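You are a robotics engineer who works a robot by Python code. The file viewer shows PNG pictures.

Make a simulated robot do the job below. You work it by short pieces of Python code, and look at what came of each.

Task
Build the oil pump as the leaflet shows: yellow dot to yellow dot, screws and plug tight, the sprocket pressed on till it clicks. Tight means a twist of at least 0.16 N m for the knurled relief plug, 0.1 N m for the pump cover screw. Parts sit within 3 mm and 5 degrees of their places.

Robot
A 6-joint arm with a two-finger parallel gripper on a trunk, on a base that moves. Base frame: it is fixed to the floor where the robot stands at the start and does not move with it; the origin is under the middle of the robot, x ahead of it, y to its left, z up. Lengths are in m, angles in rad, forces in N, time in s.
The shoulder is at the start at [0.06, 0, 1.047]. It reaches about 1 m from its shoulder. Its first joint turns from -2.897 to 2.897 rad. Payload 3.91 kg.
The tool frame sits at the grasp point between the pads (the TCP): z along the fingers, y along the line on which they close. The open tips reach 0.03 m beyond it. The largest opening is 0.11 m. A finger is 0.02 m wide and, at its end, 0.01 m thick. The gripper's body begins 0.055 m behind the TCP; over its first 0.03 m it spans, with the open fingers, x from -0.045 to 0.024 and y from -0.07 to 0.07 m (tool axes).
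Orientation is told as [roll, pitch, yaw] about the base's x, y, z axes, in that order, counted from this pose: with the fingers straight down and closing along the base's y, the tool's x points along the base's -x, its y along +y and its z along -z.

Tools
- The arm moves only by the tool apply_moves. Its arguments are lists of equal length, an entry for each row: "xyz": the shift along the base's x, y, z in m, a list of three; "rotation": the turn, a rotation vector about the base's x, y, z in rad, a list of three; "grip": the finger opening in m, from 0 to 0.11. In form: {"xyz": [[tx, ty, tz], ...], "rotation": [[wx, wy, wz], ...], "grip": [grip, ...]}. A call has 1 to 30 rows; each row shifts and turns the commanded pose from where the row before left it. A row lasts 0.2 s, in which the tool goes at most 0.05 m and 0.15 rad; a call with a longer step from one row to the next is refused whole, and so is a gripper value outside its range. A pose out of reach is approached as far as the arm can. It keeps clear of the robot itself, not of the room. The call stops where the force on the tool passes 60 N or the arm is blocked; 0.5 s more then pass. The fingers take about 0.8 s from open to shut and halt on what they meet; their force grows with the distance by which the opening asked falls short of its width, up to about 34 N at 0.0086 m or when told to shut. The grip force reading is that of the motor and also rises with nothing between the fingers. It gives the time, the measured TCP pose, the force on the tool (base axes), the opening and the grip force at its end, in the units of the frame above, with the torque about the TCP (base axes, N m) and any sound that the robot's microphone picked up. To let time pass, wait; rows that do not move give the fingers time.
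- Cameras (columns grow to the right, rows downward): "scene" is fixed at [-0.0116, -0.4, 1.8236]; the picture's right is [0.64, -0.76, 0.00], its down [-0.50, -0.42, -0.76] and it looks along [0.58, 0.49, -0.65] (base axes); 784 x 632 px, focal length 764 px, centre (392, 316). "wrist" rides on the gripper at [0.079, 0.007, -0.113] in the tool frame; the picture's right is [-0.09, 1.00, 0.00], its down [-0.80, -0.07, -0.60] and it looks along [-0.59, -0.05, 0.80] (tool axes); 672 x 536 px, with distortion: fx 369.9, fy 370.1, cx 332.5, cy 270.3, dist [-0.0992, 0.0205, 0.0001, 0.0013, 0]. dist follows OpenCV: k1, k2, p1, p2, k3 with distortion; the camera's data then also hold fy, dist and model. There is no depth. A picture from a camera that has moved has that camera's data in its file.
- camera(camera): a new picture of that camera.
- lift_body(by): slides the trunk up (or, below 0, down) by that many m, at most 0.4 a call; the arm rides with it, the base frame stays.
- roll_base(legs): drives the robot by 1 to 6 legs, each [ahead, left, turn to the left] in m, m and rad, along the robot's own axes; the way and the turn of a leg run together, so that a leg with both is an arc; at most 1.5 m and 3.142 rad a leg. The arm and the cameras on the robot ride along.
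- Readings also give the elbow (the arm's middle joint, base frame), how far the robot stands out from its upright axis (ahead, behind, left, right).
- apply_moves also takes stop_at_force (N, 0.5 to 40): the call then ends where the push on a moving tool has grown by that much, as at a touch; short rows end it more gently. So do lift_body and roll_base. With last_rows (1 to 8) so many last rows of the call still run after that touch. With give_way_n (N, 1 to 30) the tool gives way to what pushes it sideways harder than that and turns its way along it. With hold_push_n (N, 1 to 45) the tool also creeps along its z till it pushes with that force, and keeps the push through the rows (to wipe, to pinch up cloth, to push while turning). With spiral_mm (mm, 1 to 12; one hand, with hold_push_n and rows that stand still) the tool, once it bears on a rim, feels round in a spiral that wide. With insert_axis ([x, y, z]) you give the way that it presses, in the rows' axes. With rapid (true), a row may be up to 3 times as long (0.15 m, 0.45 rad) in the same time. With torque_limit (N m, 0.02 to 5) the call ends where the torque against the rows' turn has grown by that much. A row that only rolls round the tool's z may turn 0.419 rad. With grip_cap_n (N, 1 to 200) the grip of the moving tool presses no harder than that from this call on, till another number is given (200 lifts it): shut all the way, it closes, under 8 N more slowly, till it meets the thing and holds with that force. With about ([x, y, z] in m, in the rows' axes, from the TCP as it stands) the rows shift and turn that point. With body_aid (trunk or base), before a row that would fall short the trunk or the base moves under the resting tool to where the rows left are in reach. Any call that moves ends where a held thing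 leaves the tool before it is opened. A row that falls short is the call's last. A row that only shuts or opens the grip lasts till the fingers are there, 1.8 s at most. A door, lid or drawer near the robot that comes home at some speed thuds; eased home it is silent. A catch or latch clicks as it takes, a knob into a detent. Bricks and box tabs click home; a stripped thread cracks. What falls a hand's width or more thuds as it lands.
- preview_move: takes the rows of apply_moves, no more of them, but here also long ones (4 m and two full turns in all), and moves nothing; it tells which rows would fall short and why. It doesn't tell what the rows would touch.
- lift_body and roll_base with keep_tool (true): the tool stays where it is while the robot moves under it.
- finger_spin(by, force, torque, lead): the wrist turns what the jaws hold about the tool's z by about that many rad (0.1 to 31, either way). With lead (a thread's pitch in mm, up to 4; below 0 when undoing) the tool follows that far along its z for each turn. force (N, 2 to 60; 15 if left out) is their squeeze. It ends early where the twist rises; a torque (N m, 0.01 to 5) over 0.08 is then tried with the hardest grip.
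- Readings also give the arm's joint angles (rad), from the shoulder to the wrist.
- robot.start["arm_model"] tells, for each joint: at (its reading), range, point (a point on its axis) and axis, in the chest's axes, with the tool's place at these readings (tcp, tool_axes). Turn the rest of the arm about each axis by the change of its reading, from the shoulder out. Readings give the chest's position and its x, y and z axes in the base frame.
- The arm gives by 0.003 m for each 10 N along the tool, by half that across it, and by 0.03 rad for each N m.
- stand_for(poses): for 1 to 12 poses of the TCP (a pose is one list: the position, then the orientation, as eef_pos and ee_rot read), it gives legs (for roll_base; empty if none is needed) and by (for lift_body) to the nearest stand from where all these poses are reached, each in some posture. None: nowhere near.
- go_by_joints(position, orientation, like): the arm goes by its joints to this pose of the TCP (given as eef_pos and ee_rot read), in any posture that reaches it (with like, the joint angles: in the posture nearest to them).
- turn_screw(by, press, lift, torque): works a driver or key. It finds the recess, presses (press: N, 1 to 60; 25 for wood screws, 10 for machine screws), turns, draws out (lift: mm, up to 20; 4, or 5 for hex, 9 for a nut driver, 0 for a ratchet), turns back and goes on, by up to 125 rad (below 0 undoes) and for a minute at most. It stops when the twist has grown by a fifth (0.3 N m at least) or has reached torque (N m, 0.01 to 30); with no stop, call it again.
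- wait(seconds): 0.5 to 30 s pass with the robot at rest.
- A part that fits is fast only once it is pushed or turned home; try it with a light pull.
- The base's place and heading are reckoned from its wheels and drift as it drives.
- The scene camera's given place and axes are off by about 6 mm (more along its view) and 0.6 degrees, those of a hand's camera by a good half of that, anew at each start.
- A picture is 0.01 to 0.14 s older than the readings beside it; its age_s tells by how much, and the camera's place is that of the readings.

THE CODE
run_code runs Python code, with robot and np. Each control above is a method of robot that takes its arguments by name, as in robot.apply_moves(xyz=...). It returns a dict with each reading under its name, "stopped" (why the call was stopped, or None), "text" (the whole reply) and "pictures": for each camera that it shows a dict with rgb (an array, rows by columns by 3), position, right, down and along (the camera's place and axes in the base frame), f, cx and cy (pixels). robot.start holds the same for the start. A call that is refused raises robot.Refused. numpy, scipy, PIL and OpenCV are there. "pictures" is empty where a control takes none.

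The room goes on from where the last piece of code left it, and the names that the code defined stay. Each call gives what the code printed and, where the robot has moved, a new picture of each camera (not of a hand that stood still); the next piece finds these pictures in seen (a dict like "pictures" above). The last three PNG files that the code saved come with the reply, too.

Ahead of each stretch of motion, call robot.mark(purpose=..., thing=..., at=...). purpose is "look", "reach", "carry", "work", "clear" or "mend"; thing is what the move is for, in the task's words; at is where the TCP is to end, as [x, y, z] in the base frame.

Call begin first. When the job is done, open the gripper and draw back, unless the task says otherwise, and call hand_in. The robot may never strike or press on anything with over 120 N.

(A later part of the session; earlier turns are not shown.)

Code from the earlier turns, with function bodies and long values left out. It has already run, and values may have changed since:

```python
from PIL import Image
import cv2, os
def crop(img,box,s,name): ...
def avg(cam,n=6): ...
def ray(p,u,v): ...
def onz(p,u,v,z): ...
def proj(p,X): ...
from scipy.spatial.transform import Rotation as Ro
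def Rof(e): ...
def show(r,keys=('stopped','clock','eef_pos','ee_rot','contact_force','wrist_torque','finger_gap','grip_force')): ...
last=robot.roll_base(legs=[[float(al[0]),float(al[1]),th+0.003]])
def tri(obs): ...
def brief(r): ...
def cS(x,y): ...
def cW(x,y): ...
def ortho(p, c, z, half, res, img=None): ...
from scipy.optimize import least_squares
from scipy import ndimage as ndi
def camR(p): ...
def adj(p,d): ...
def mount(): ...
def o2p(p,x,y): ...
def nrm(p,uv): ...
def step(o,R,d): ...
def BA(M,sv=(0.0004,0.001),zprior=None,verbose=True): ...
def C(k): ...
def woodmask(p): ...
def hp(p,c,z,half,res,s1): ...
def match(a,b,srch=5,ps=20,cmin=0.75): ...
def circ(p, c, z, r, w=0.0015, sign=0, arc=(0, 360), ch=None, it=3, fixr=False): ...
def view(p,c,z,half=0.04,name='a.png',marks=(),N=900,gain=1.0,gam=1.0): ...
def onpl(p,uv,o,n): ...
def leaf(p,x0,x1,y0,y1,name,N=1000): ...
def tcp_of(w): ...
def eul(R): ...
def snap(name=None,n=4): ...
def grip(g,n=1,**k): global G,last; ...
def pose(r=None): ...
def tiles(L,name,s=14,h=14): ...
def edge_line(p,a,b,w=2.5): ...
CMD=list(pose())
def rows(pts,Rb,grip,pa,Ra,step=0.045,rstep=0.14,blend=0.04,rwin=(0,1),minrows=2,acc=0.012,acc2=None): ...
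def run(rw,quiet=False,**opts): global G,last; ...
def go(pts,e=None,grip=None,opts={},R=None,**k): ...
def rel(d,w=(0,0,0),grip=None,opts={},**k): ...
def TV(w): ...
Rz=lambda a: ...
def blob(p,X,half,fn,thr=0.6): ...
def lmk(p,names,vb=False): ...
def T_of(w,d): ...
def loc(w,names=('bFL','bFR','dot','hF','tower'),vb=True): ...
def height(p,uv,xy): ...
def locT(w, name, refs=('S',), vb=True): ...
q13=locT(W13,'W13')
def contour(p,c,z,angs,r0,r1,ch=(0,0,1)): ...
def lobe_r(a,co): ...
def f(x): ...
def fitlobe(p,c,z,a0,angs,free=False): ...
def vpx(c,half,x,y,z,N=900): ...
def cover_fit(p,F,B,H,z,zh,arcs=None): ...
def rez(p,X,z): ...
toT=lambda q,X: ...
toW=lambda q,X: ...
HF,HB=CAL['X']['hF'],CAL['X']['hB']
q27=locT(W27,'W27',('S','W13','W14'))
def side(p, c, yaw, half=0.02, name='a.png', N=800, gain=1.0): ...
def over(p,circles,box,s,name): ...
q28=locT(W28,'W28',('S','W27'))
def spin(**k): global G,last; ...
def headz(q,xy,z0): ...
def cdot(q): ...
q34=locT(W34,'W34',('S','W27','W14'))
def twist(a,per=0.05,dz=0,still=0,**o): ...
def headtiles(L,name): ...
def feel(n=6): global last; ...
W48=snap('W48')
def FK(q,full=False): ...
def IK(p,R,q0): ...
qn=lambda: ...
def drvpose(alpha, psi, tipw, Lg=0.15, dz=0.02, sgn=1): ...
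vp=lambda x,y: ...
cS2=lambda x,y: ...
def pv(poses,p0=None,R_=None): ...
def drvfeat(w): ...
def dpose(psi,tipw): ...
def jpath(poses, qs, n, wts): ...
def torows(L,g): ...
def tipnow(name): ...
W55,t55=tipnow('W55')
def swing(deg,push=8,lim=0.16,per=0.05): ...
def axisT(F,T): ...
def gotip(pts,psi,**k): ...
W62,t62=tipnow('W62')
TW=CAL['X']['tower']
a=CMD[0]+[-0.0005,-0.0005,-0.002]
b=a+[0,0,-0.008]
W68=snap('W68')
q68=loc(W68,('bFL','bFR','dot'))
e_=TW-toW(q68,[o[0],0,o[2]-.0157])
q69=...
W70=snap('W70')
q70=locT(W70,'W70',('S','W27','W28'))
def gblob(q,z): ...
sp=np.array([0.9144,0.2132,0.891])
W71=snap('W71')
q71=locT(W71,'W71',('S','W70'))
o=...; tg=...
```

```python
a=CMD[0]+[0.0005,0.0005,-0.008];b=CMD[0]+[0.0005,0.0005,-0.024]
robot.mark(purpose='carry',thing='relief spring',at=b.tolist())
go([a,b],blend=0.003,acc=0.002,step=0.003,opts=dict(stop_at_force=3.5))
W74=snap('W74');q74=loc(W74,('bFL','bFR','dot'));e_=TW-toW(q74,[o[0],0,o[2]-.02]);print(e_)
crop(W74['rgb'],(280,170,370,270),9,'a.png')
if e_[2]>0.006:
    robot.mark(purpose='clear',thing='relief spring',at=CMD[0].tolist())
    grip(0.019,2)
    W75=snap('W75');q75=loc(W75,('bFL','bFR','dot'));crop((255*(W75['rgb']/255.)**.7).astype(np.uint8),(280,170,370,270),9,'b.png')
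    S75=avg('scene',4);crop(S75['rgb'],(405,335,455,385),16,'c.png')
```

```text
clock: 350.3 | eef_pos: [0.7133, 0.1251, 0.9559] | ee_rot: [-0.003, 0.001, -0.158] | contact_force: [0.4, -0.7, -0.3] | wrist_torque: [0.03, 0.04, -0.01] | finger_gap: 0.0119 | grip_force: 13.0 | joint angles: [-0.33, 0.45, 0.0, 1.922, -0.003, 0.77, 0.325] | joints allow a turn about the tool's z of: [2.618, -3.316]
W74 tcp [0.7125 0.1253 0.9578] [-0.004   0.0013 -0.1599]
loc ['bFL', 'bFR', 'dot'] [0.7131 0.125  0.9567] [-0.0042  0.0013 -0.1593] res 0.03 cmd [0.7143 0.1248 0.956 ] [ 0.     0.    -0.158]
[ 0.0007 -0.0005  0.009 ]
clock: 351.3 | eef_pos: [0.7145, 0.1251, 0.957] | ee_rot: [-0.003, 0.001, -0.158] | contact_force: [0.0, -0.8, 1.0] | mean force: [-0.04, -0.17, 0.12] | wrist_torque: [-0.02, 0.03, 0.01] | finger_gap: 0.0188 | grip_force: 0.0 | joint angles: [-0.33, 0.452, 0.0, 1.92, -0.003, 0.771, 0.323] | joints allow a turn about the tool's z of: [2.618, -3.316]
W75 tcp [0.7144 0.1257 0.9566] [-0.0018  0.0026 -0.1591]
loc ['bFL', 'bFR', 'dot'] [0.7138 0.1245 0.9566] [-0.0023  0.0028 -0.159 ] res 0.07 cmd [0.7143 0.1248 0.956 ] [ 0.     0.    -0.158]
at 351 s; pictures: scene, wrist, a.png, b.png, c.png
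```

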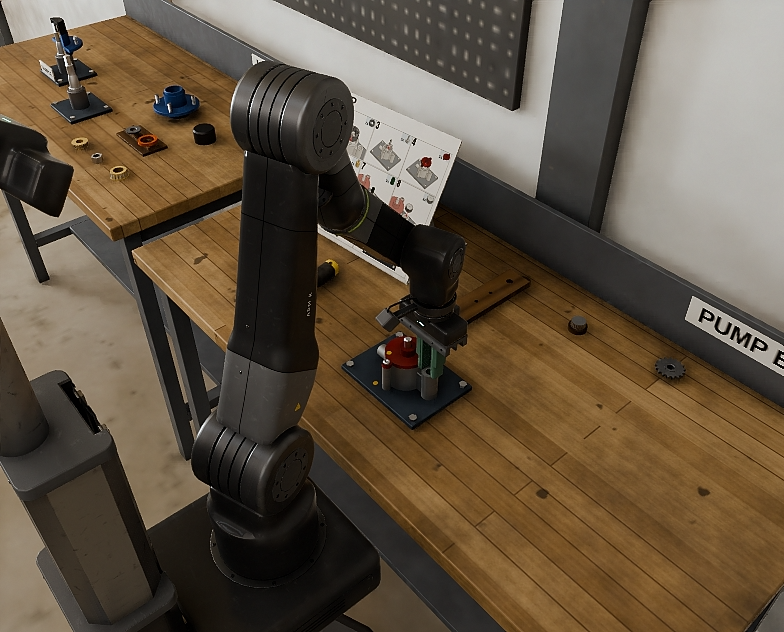

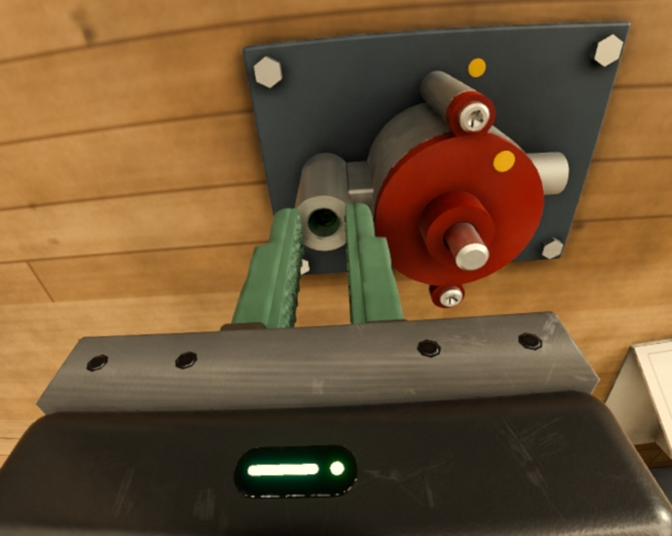

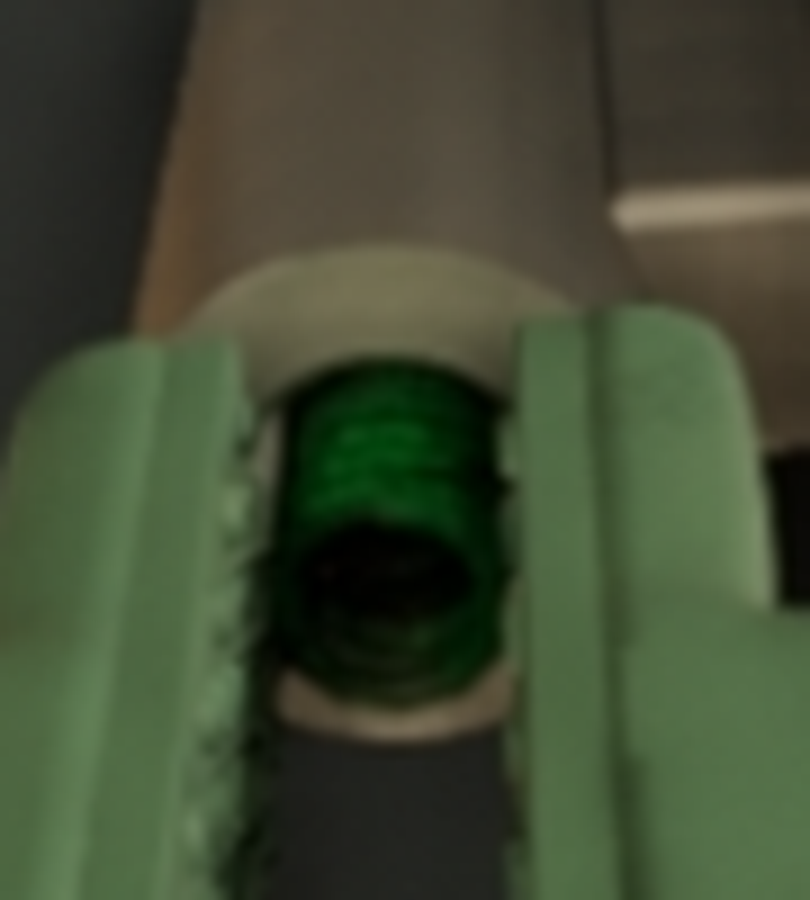

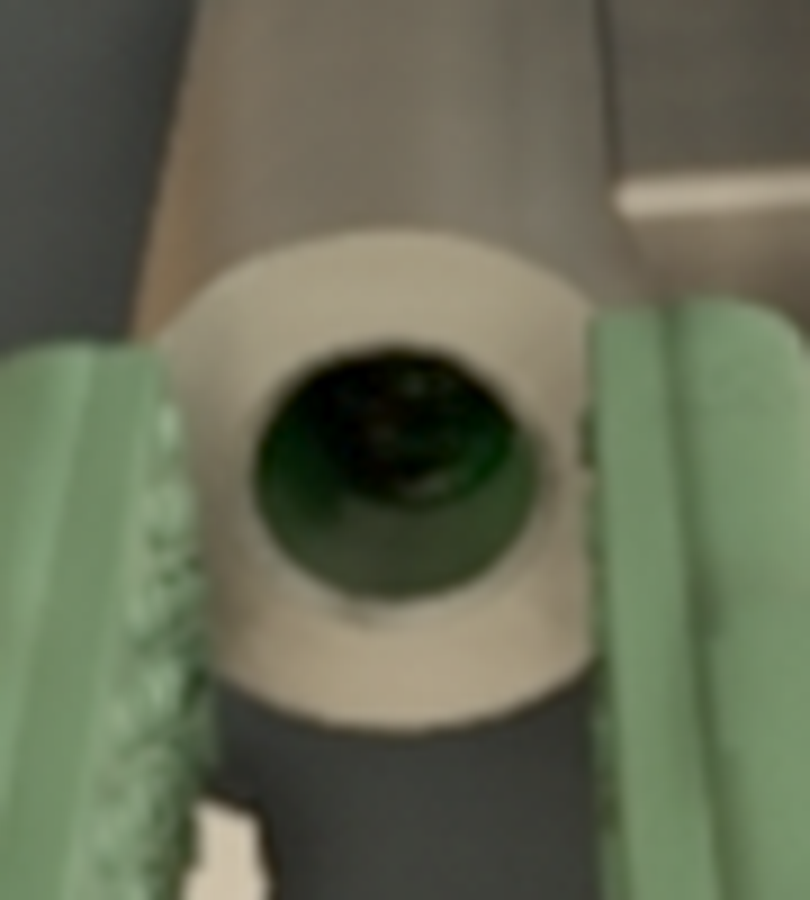

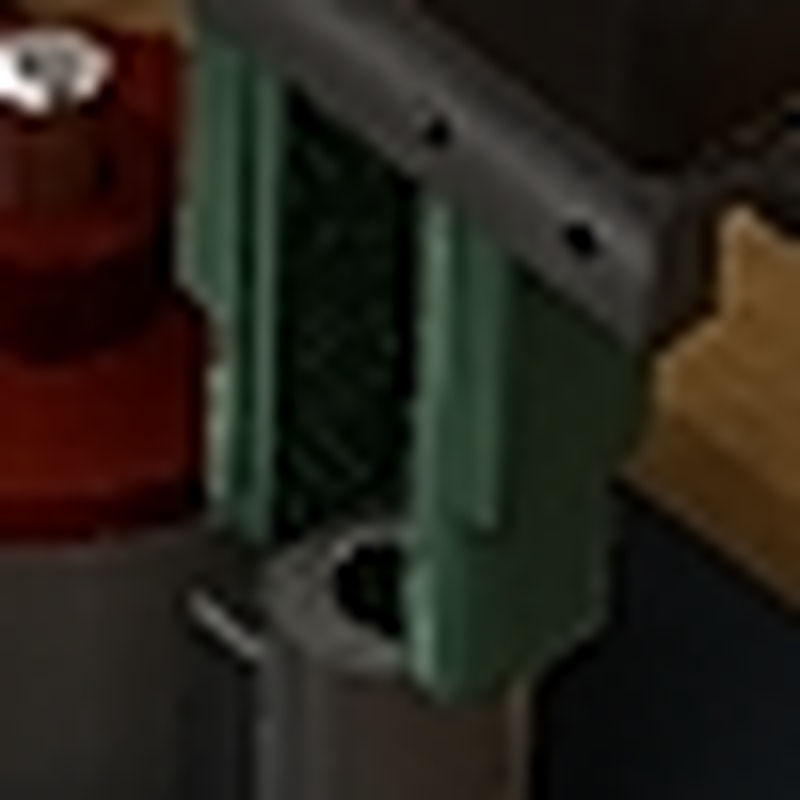

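```python
CMD[0]=q75['t'].copy()
pl=np.array([1.0343,0.0218,0.879]);tg=pl+[0,0,0.05]
robot.mark(purpose='reach',thing='knurled relief plug',at=tg.tolist())
go([CMD[0]+[0,0,0.025],tg+[-0.01,0,0.035],tg],e=[0,0,-0.16],grip=lambda f:0.019 if f<0.2 else 0.042,blend=[0.018,0.03],acc2=0.006,opts=dict(grip_cap_n=200))
W76=snap('W76');q76=locT(W76,'W76',('S','W13','W34'));crop(W76['rgb'],(270,140,380,260),8,'a.png')
for z in(0.878,0.879,0.880): print([circ(q,pl,z,0.0135,0.0015,sign=-1,ch=[0,0,1]) for q in(q76,q13,q34)])
crop(W62['rgb'][::-1,::-1].copy(),(672-405,536-80,672-360,536-35),16,'b.png')
```

```text
clock: 354.5 | eef_pos: [1.0336, 0.0222, 0.9296] | ee_rot: [-0.003, 0.003, -0.158] | contact_force: [-0.1, -0.3, 0.3] | wrist_torque: [0.04, -0.01, -0.02] | finger_gap: 0.0419 | grip_force: 0.0 | joint angles: [-0.103, 1.091, 0.0, 0.778, -0.003, 1.274, 0.096] | joints allow a turn about the tool's z of: [2.793, -2.967]
W76 tcp [1.0352 0.0225 0.9305] [-0.0036  0.0044 -0.1601]
S W76 21
W13 W76 11
W34 W76 7
locT [-0.0006 -0.001   0.0007  0.0002  0.0006 -0.0004] [1.0347 0.0221 0.9293] [-0.0033  0.0046 -0.1594] cmd [1.0343 0.0218 0.929 ] [ 0.    0.   -0.16]
[(array([1.0356, 0.021 , 0.878 ]), 0.01386, 0.00022), (array([1.035 , 0.0197, 0.878 ]), 0.01396, 0.00026), (array([1.0356, 0.0192, 0.878 ]), 0.0138, 0.00014)]
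[(array([1.0349, 0.0214, 0.879 ]), 0.01369, 0.00028), (array([1.0349, 0.0205, 0.879 ]), 0.01385, 0.00027), (array([1.035 , 0.0202, 0.879 ]), 0.0137, 0.00024)]
[(array([1.0344, 0.0211, 0.88  ]), 0.01363, 0.00023), (array([1.0345, 0.0217, 0.88  ]), 0.01373, 0.00027), (array([1.0343, 0.0218, 0.88  ]), 0.01371, 0.00023)]
at 355 s; pictures: scene, wrist, a.png, b.png
```

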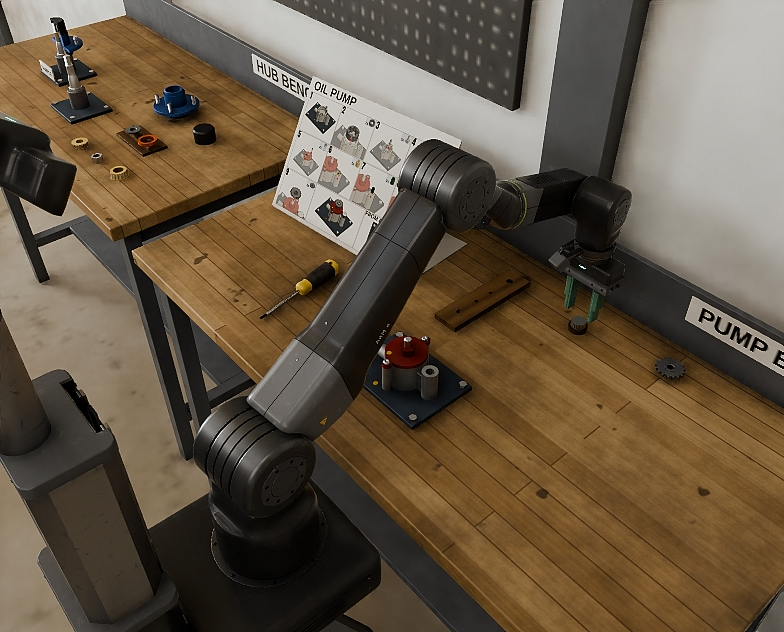

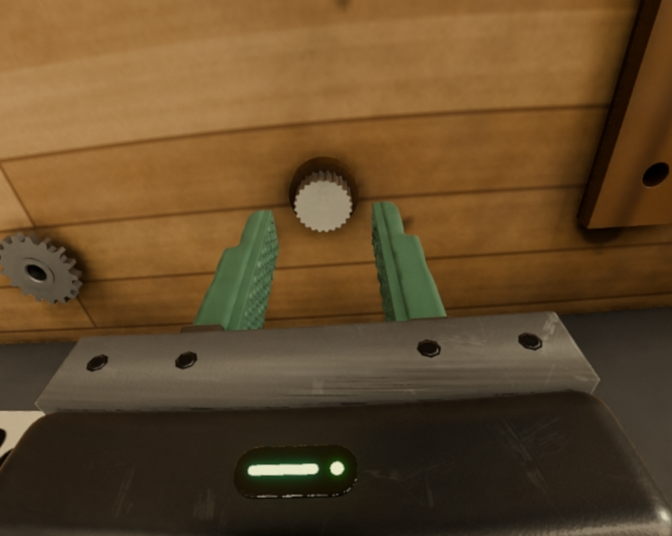

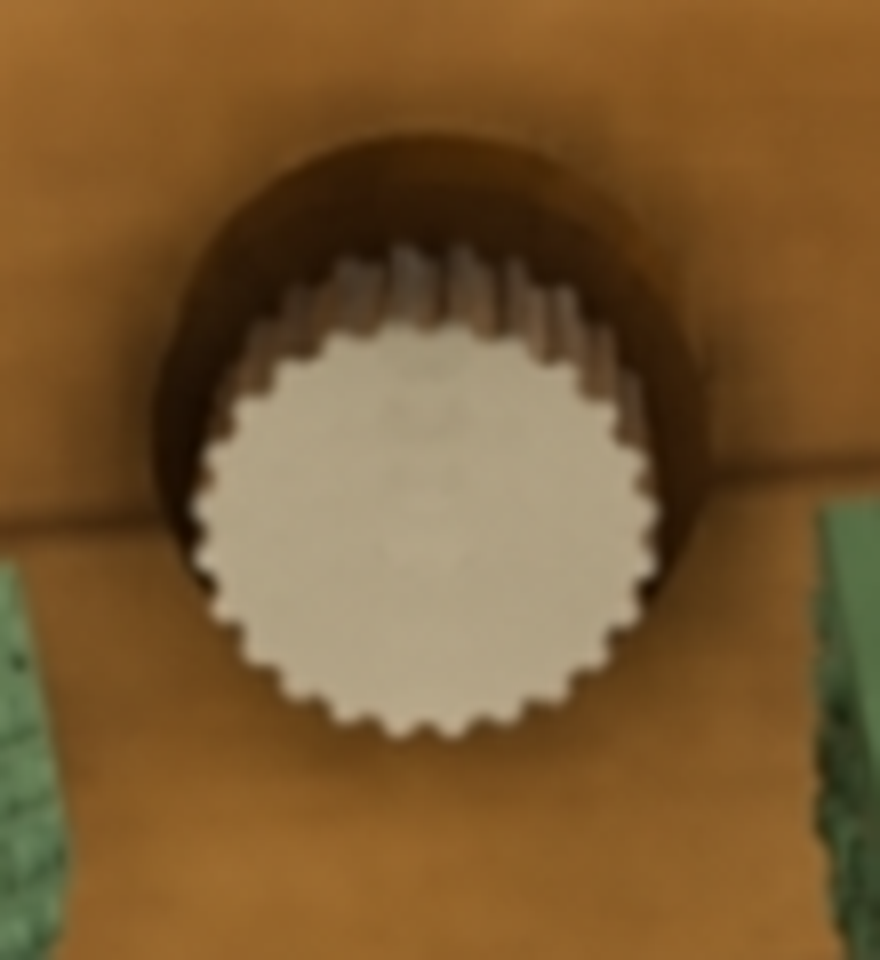

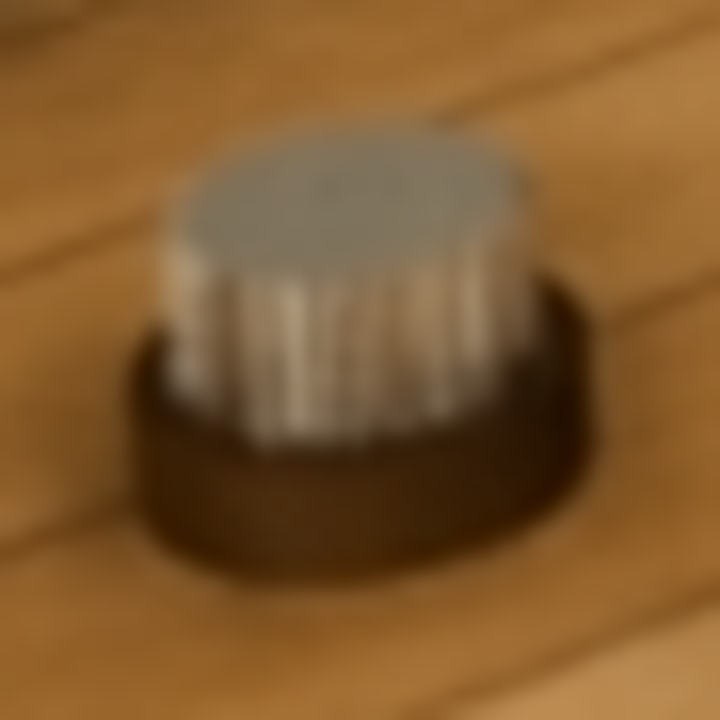

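```python
print('sprocket',tri([(q76,36,271),(C('S'),550+846/7,300+466/7)]))
CMD[:]=q76['t'].copy(),q76['Rt'].copy()
pl=np.array([1.0345,0.0213,0.8797]);tg=np.r_[pl[:2],0.9003]
robot.mark(purpose='reach',thing='knurled relief plug',at=tg.tolist())
go([tg],e=[0,0,-0.16],acc=0.005)
W77=snap('W77');q77=locT(W77,'W77',('S','W76'));o=toT(q77,pl);print(o)
plugT=lambda w,z:circ(TV(w),[0,0],z,0.0136,0.002,sign=-1,ch=[0,0,1],arc=[(-65,65),(115,245)])
if np.linalg.norm(o[:2])<0.0012:
    grip(0.0,2)
    W78=snap('W78');q78=locT(W78,'W78',('W76','W77'));o=toT(q78,pl);print(o,plugT(W78,o[2]))
    yaw=2.6
    tg=np.r_[(TW-Rz(yaw)@[o[0],0,0])[:2],TW[2]+0.005+0.0211-o[2]]
    rw=rows([CMD[0]+[0,0,0.075],tg+[0,0,0.022],tg],Rof([0,0,yaw]),0.0,*CMD,blend=[0.05,0.018],acc=0.006,step=0.035,acc2=0.005,rwin=(0.05,0.97))
    print(len(rw['grip']),robot.preview_move(**{k:v[:30] for k,v in rw.items()})['text'])
    pv([(tg,Rof([0,0,1.2])),(tg,Rof([0,0,yaw]))]+[(tg-[0,0,.012],Rof([0,0,a])) for a in np.arange(2.6,-2.8,-0.3)])
```

```text
sprocket (array([ 1.0365, -0.1612,  0.8737]), [array([-0.3,  1.7]), array([-0.4,  0.4])])
clock: 356.1 | eef_pos: [1.034, 0.021, 0.8995] | ee_rot: [0.003, 0.0, -0.159] | contact_force: [1.1, -0.2, -0.3] | wrist_torque: [-0.03, -0.03, -0.04] | finger_gap: 0.0419 | grip_force: 0.1 | joint angles: [-0.101, 1.126, 0.0, 0.796, 0.003, 1.216, 0.091] | joints allow a turn about the tool's z of: [2.793, -2.967]
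W77 tcp [1.0351 0.0214 0.9013] [ 0.0031 -0.0028 -0.1585]
S W77 14
W76 W77 18
locT [-0.0001 -0.0012  0.0016  0.0002  0.      0.0003] [1.0351 0.0213 0.8992] [ 0.0033 -0.0026 -0.1587] cmd [1.0345 0.0213 0.9003] [ 0.    0.   -0.16]
[-0.0006 -0.0002 -0.0195]
clock: 357.1 | eef_pos: [1.0342, 0.0215, 0.8996] | ee_rot: [-0.002, -0.007, -0.158] | contact_force: [-0.1, 0.3, 0.0] | mean force: [-0.01, -0.07, 0.17] | wrist_torque: [0.02, -0.01, 0.01] | finger_gap: 0.0268 | grip_force: 33.8 | joint angles: [-0.103, 1.124, 0.0, 0.799, -0.003, 1.21, 0.096] | joints allow a turn about the tool's z of: [2.793, -2.967]
W78 tcp [1.0356 0.0213 0.9004] [-0.0035 -0.0061 -0.1602]
W76 W78 20
W77 W78 25
locT [ 0.0003 -0.0009  0.0006  0.0003  0.0009 -0.0005] [1.0353 0.0218 0.8994] [-0.0031 -0.0058 -0.1593] cmd [1.0345 0.0213 0.9003] [ 0.    0.   -0.16]
[-0.0008 -0.0005 -0.0197] (array([-0.0004, -0.0001, -0.0197]), 0.01374, 0.00031)
28 every row is in reach
every row is in reach
at 357 s; pictures: scene, wrist
```

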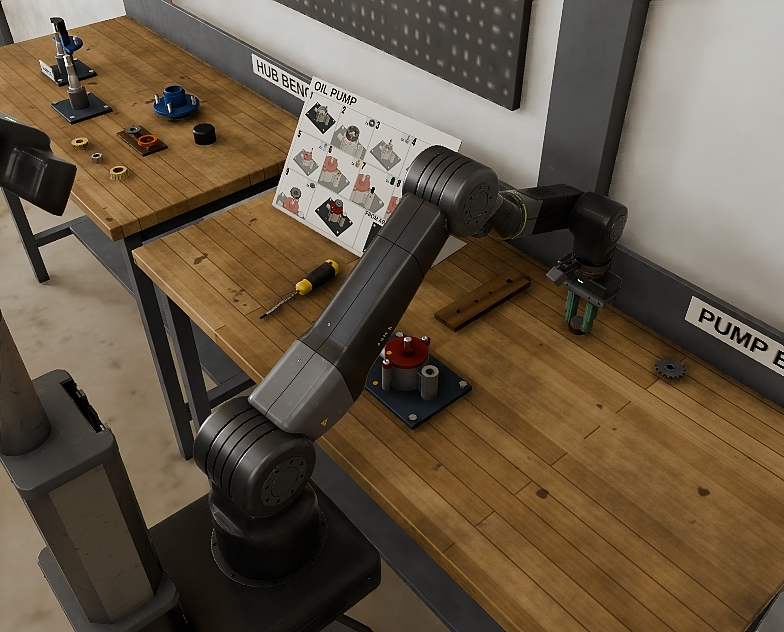

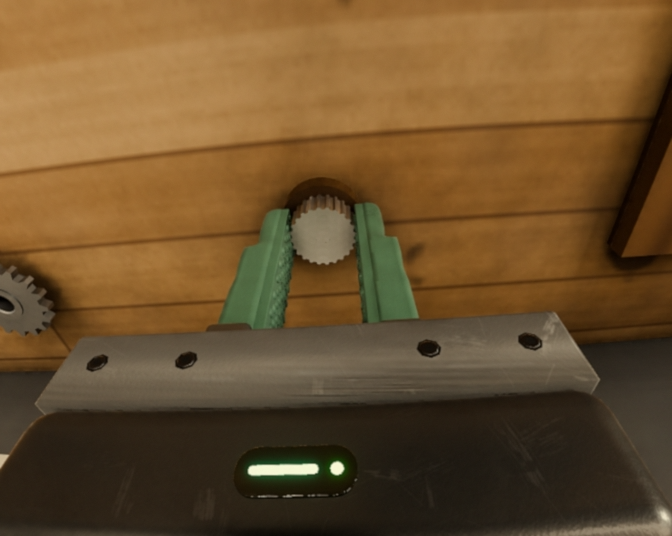

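```python
robot.mark(purpose='carry',thing='knurled relief plug',at=tg.tolist())
run(rw)
W79=snap('W79');q79=loc(W79,('bBL','bBR','bFL'));pt_=plugT(W79,o[2]);print(pt_)
e_=TW-toW(q79,pt_[0]-[0,0,.0211]);print(e_)
crop(W79['rgb'],(270,150,380,270),8,'a.png')
S79=avg('scene',4);crop(S79['rgb'],(405,335,455,385),16,'c.png')
```

```text
clock: 363.0 | eef_pos: [0.7105, 0.124, 0.9719] | ee_rot: [0.002, -0.008, 2.598] | contact_force: [0.2, -0.2, 0.5] | wrist_torque: [-0.02, -0.01, 0.01] | finger_gap: 0.0268 | grip_force: 33.9 | joint angles: [-0.325, 0.421, 0.0, 1.906, 0.007, 0.822, -2.445] | joints allow a turn about the tool's z of: [5.411, -0.524]
W79 tcp [0.713  0.1256 0.97  ] [ 0.0022 -0.008   2.5969]
loc ['bBL', 'bBR', 'bFL'] [0.7127 0.1239 0.9708] [ 0.0022 -0.0075  2.597 ] res 0.11 cmd [0.7132 0.1247 0.9705] [0.  0.  2.6]
(array([-0.0006, -0.    , -0.0197]), 0.014, 0.00045)
[ 0.001   0.0006 -0.0053]
at 363 s; pictures: scene, wrist, a.png, c.png
```

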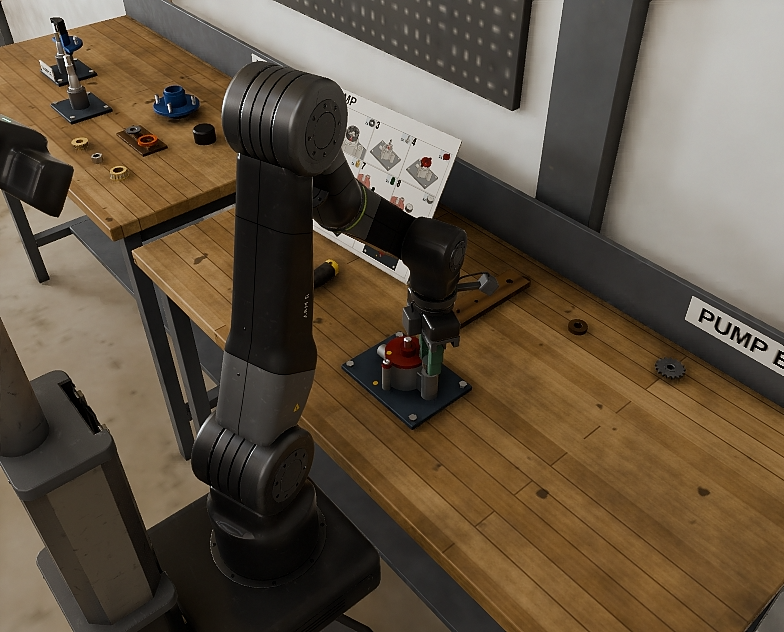

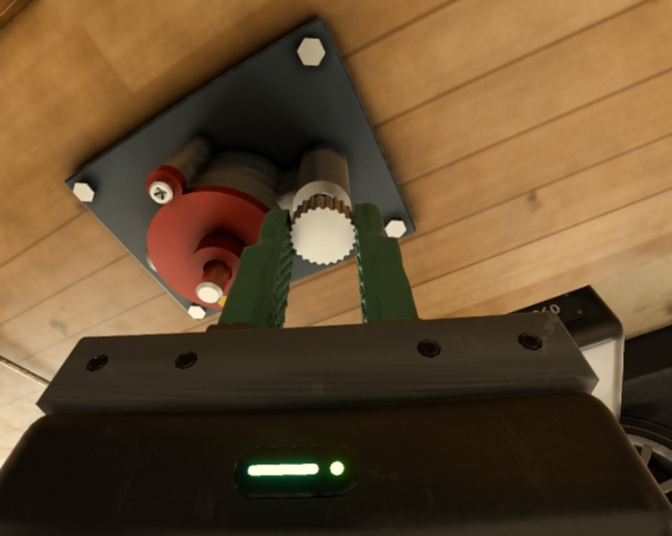

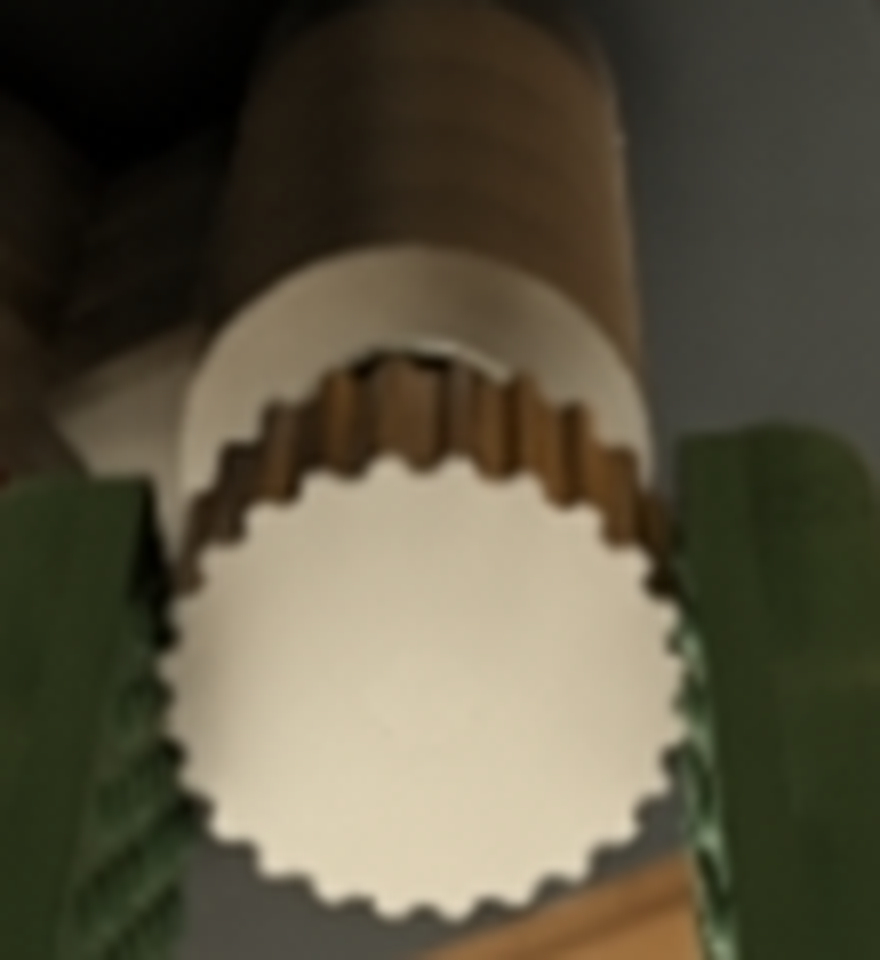

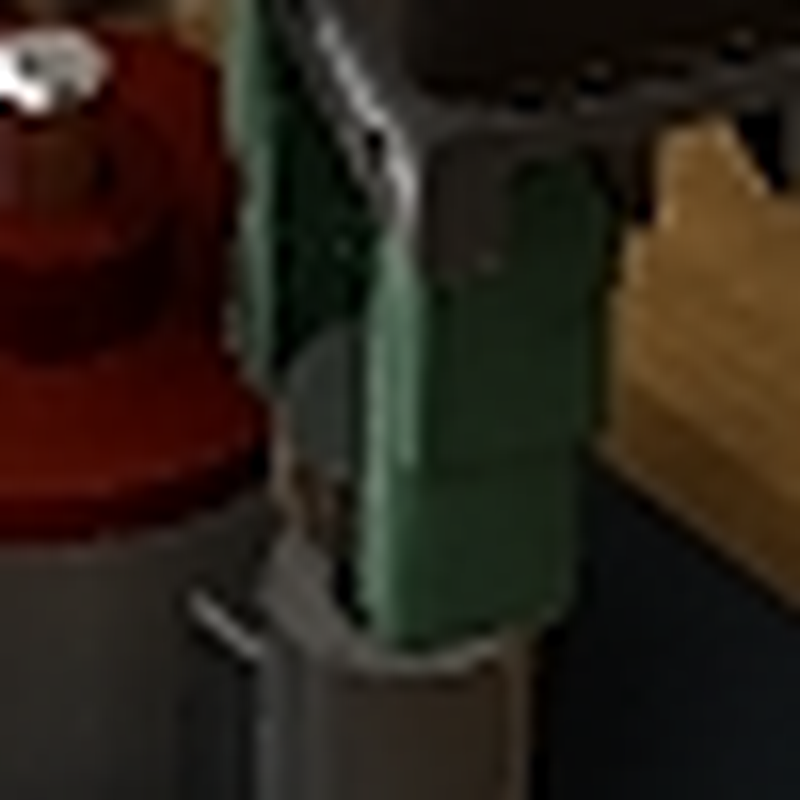

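```python
a=CMD[0]+[0.0009,0.0006,-0.003];b=a+[0,0,-0.0095]
robot.mark(purpose='carry',thing='knurled relief plug',at=b.tolist())
go([a,b],blend=0.001,acc=0.002,step=0.0015,opts=dict(stop_at_force=4))
W80=snap('W80');q80=loc(W80,('bBL','bBR','bFL'));pt_=plugT(W80,o[2]);print(pt_)
print(TW-toW(q80,pt_[0]-[0,0,.012]))
crop(W80['rgb'],(270,150,380,270),8,'a.png')
```

```text
clock: 365.1 | eef_pos: [0.7127, 0.1251, 0.963] | ee_rot: [0.0, -0.008, 2.598] | contact_force: [0.1, 0.7, -1.6] | wrist_torque: [0.04, -0.02, -0.01] | finger_gap: 0.0268 | grip_force: 33.8 | joint angles: [-0.326, 0.438, 0.0, 1.913, 0.007, 0.798, -2.445] | joints allow a turn about the tool's z of: [5.411, -0.524] | stopped in row 8: the force on the tool changed by as much as was asked; the commanded pose now lies on the row's line, as far along as the tool got
W80 tcp [0.712  0.1256 0.9635] [ 0.0008 -0.0111  2.5973]
loc ['bBL', 'bBR', 'bFL'] [0.7133 0.1246 0.9627] [ 0.0007 -0.0093  2.5967] res 0.18 cmd [0.7123 0.1254 0.9632] [ 0.0004 -0.0095  2.5976]
(array([-0.0007,  0.    , -0.0197]), 0.01397, 0.00055)
[ 0.0002 -0.0001 -0.0063]
at 365 s; pictures: scene, wrist, a.png
```

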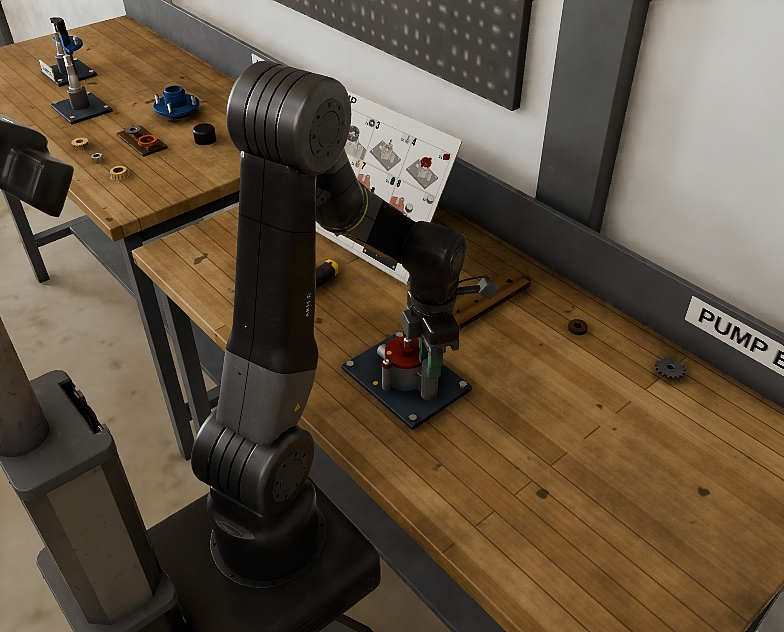

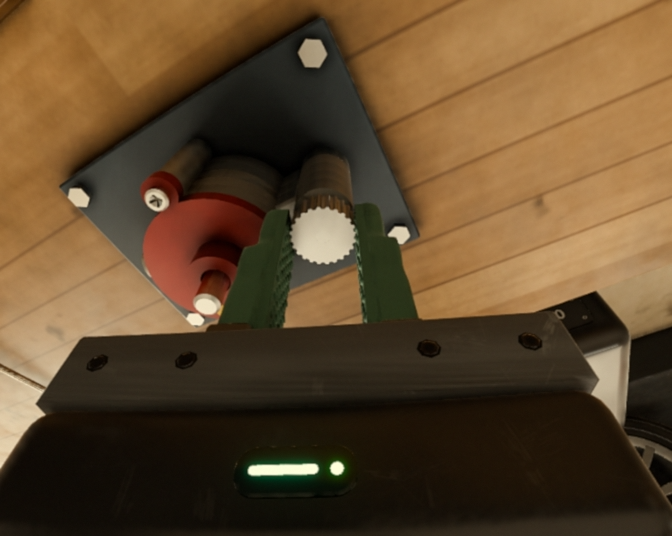

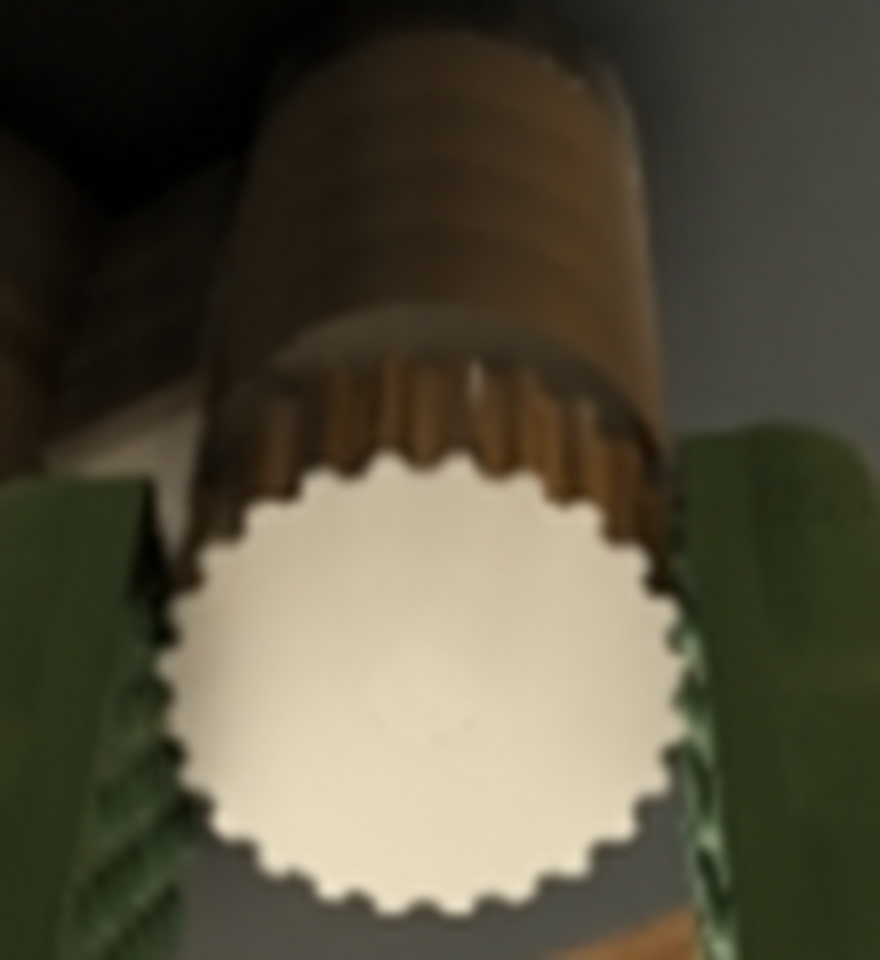

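```python
robot.mark(purpose='work',thing='knurled relief plug',at=[TW[0],TW[1],0.9595])
twist(5.2,0.26,hold_push_n=3,torque_limit=0.22)
W81=snap('W81');q81=loc(W81,('bBL','bBR','bFL'));pt_=plugT(W81,o[2]);print(pt_)
print(TW-toW(q81,pt_[0]-[0,0,.012]))
crop(W81['rgb'],(270,150,380,270),8,'a.png')
```

```text
clock: 369.6 | eef_pos: [0.7121, 0.1256, 0.9613] | ee_rot: [0.003, -0.011, -2.605] | contact_force: [0.0, -4.0, 2.0] | wrist_torque: [0.0, -0.02, 0.02] | finger_gap: 0.0268 | grip_force: 33.9 | joint angles: [-0.332, 0.44, 0.0, 1.918, -0.009, 0.791, 2.779] | joints allow a turn about the tool's z of: [0.175, -5.76]
W81 tcp [0.7114 0.1231 0.9618] [ 0.0032 -0.0088 -2.6081]
loc ['bBR', 'bFL'] [0.7133 0.1242 0.9613] [ 0.003  -0.0085 -2.6076] res 0.02 cmd [0.7117 0.1243 0.9615] [ 0.0031 -0.0099 -2.6066]
(array([-0.0007,  0.0001, -0.0197]), 0.01385, 0.00028)
[ 0.0001  0.0001 -0.005 ]
at 370 s; pictures: scene, wrist, a.png
```

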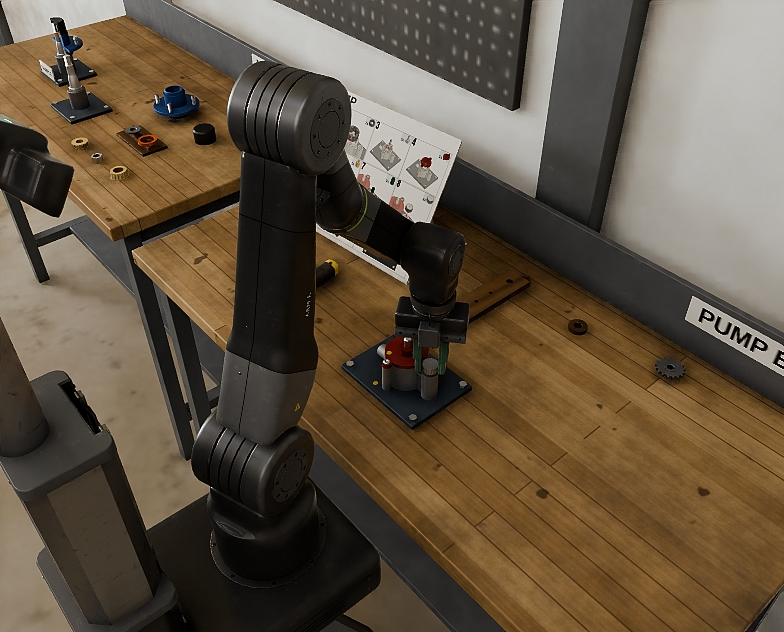

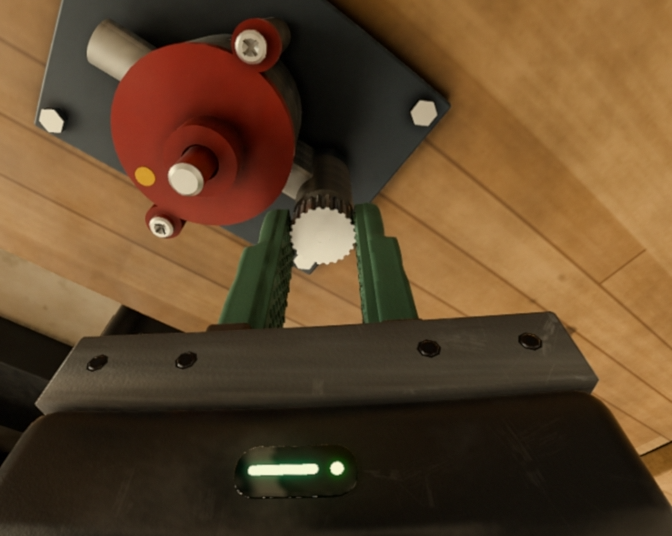

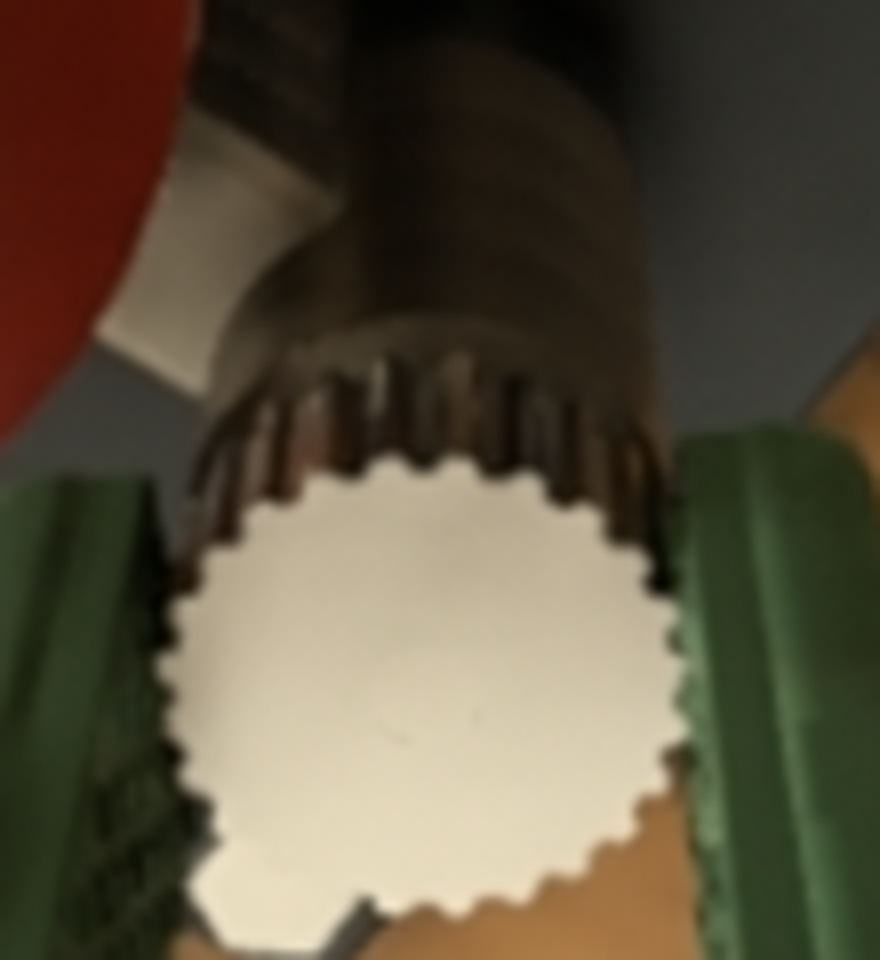

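```python
def regrip(q,z,back=5.2):
    d=np.r_[TW[:2],z]-q['t'];e=eul(q['Rt']);w=Ro.from_matrix(Rof([0,0,e[2]])@q['Rt'].T).as_rotvec()*0.7
    n=int(np.ceil(back/0.4))
    run(dict(xyz=[[0,0,0],d.tolist()],rotation=[[0,0,0],(w+[0,0,0.12]).tolist()],grip=[0.036]*2),quiet=True)
    ax=-CMD[1][:,2];ax=np.array([0,0,1.])
    run(dict(xyz=[[0,0,0]]*(n+1),rotation=[(ax*(back-0.12)/n).tolist()]*n+[[0,0,0]],grip=[0.036]*(n+1)),quiet=True)
    grip(0.0,1)
def plugstate(name,lm):
    w=snap(name);q=loc(w,lm);z=q['t'][2]-0.0197
    for _ in range(2):
        yw=np.degrees(eul(q['Rt'])[2]);g=ortho(q,TW,z,0.02,0.0001).astype(float);m=(g[...,2]>0.62*g[200,200,2])&(g[...,0]>g[...,1]*0.97)
        m=ndi.binary_opening(m,iterations=3);lab,_=ndi.label(m);m=lab==lab[200,200]
        cn=max(cv2.findContours(m.astype(np.uint8),cv2.RETR_EXTERNAL,cv2.CHAIN_APPROX_NONE)[0],key=len)[:,0].astype(float)
        s=least_squares(lambda x:np.linalg.norm(cn-x[:2],axis=1)-x[2],[200,200,138],loss='cauchy',f_scale=5).x
        c=np.array([TW[0]+.02-(s[1]+.5)*1e-4,TW[1]+.02-(s[0]+.5)*1e-4,z]);X=height(q,proj(q,c)[0],TW);z=X[2]
    an=np.arctan2(-(cn[:,0]-s[0]),-(cn[:,1]-s[1]));rr=np.clip(np.linalg.norm(cn-s[:2],axis=1)-s[2],-7,7);ph=np.degrees(np.angle((rr*np.exp(24j*an)).sum()))/24
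    print('plug top',X,'r',round(s[2]/10,2),'tooth phase world',round(ph%15,1),'in tool',round((ph-yw)%15,1));return w,q,z
_,q,z=plugstate('W81b',('bBR','bFL'))
for k in range(2):
    regrip(q,0.9605)
    _,q,z=plugstate('a%d'%k,('bBL','bBR','bFL'))
    twist(5.2,0.26,hold_push_n=3,torque_limit=0.22)
    w,q,z=plugstate('b%d'%k,('bBR','bFL'))
    if last['stopped']: break
crop(w['rgb'],(270,150,380,270),8,'a.png')
```

```text
W81b tcp [0.7114 0.1231 0.9618] [ 0.0032 -0.0088 -2.6081]
loc ['bBR', 'bFL'] [0.7133 0.1242 0.9614] [ 0.003  -0.0085 -2.6076] res 0.02 cmd [0.7117 0.1243 0.9615] [ 0.0031 -0.0099 -2.6066]
plug top [0.7138 0.1244 0.9423] r 13.49 tooth phase world 3.7 in tool 3.1
clock: 374.7 | eef_pos: [0.7138, 0.1253, 0.959] | ee_rot: [0.0, -0.002, 2.604] | contact_force: [-1.1, -2.5, -0.2] | mean force: [-0.45, -0.32, 0.55] | wrist_torque: [0.0, 0.06, 0.01] | finger_gap: 0.0268 | grip_force: 33.9 | joint angles: [-0.33, 0.443, 0.0, 1.92, 0.0, 0.78, -2.442] | joints allow a turn about the tool's z of: [5.411, -0.524]
a0 tcp [0.7132 0.1258 0.9587] [ 0.0011 -0.0023  2.603 ]
loc ['bBL', 'bBR', 'bFL'] [0.7133 0.1247 0.9592] [ 0.0011 -0.0015  2.6023] res 0.21 cmd [0.7123 0.1245 0.9607] [ 0.0014 -0.0039  2.5934]
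plug top [0.7138 0.1242 0.9423] r 13.37 tooth phase world 2.4 in tool 3.3
clock: 379.6 | eef_pos: [0.7128, 0.125, 0.9587] | ee_rot: [-0.001, -0.004, -2.599] | contact_force: [0.2, -2.6, 4.0] | wrist_torque: [-0.01, 0.01, 0.11] | finger_gap: 0.027 | grip_force: 34.0 | joint angles: [-0.328, 0.449, 0.0, 1.916, 0.002, 0.78, 2.759] | joints allow a turn about the tool's z of: [0.175, -5.76]
b0 tcp [0.7138 0.1243 0.958 ] [-0.0006 -0.0026 -2.5993]
loc ['bBR', 'bFL'] [0.7142 0.1249 0.9586] [-0.0006 -0.0025 -2.6002] res 0.03 cmd [0.7133 0.1246 0.9583] [-0.0008 -0.0033 -2.5992]
plug top [0.7138 0.1246 0.9412] r 13.46 tooth phase world 6.2 in tool 5.2
clock: 384.8 | eef_pos: [0.7138, 0.1259, 0.9604] | ee_rot: [0.001, -0.003, 2.602] | contact_force: [-0.4, -1.4, -0.5] | mean force: [-0.04, -0.44, -0.29] | wrist_torque: [0.0, 0.02, 0.02] | finger_gap: 0.0269 | grip_force: 34.2 | joint angles: [-0.33, 0.443, 0.0, 1.92, 0.002, 0.778, -2.44] | joints allow a turn about the tool's z of: [5.411, -0.524]
a1 tcp [0.7121 0.1261 0.9595] [ 0.0006 -0.0001  2.5998]
loc ['bBL', 'bBR', 'bFL'] [0.7131 0.1248 0.9599] [0.0006 0.0009 2.5992] res 0.15 cmd [0.7129 0.1241 0.9602] [-0.0003 -0.0016  2.6008]
plug top [0.7137 0.1242 0.9416] r 13.35 tooth phase world 5.7 in tool 6.7
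clock: 389.3 | eef_pos: [0.7124, 0.1241, 0.9593] | ee_rot: [-0.002, -0.001, -2.606] | contact_force: [-0.7, -3.2, 3.9] | wrist_torque: [-0.05, -0.03, 0.01] | finger_gap: 0.0268 | grip_force: 33.8 | joint angles: [-0.328, 0.447, 0.0, 1.92, 0.0, 0.777, 2.765] | joints allow a turn about the tool's z of: [0.175, -5.76]
b1 tcp [0.7132 0.125  0.9589] [-0.0021 -0.0008 -2.6058]
loc ['bBR', 'bFL'] [0.7136 0.1243 0.9585] [-0.0016 -0.0008 -2.6064] res 0.02 cmd [0.7128 0.1245 0.9591] [-0.002  -0.0009 -2.6059]
plug top [0.7138 0.1244 0.9398] r 13.46 tooth phase world 8.9 in tool 8.3
at 389 s; pictures: scene, wrist, a.png
```

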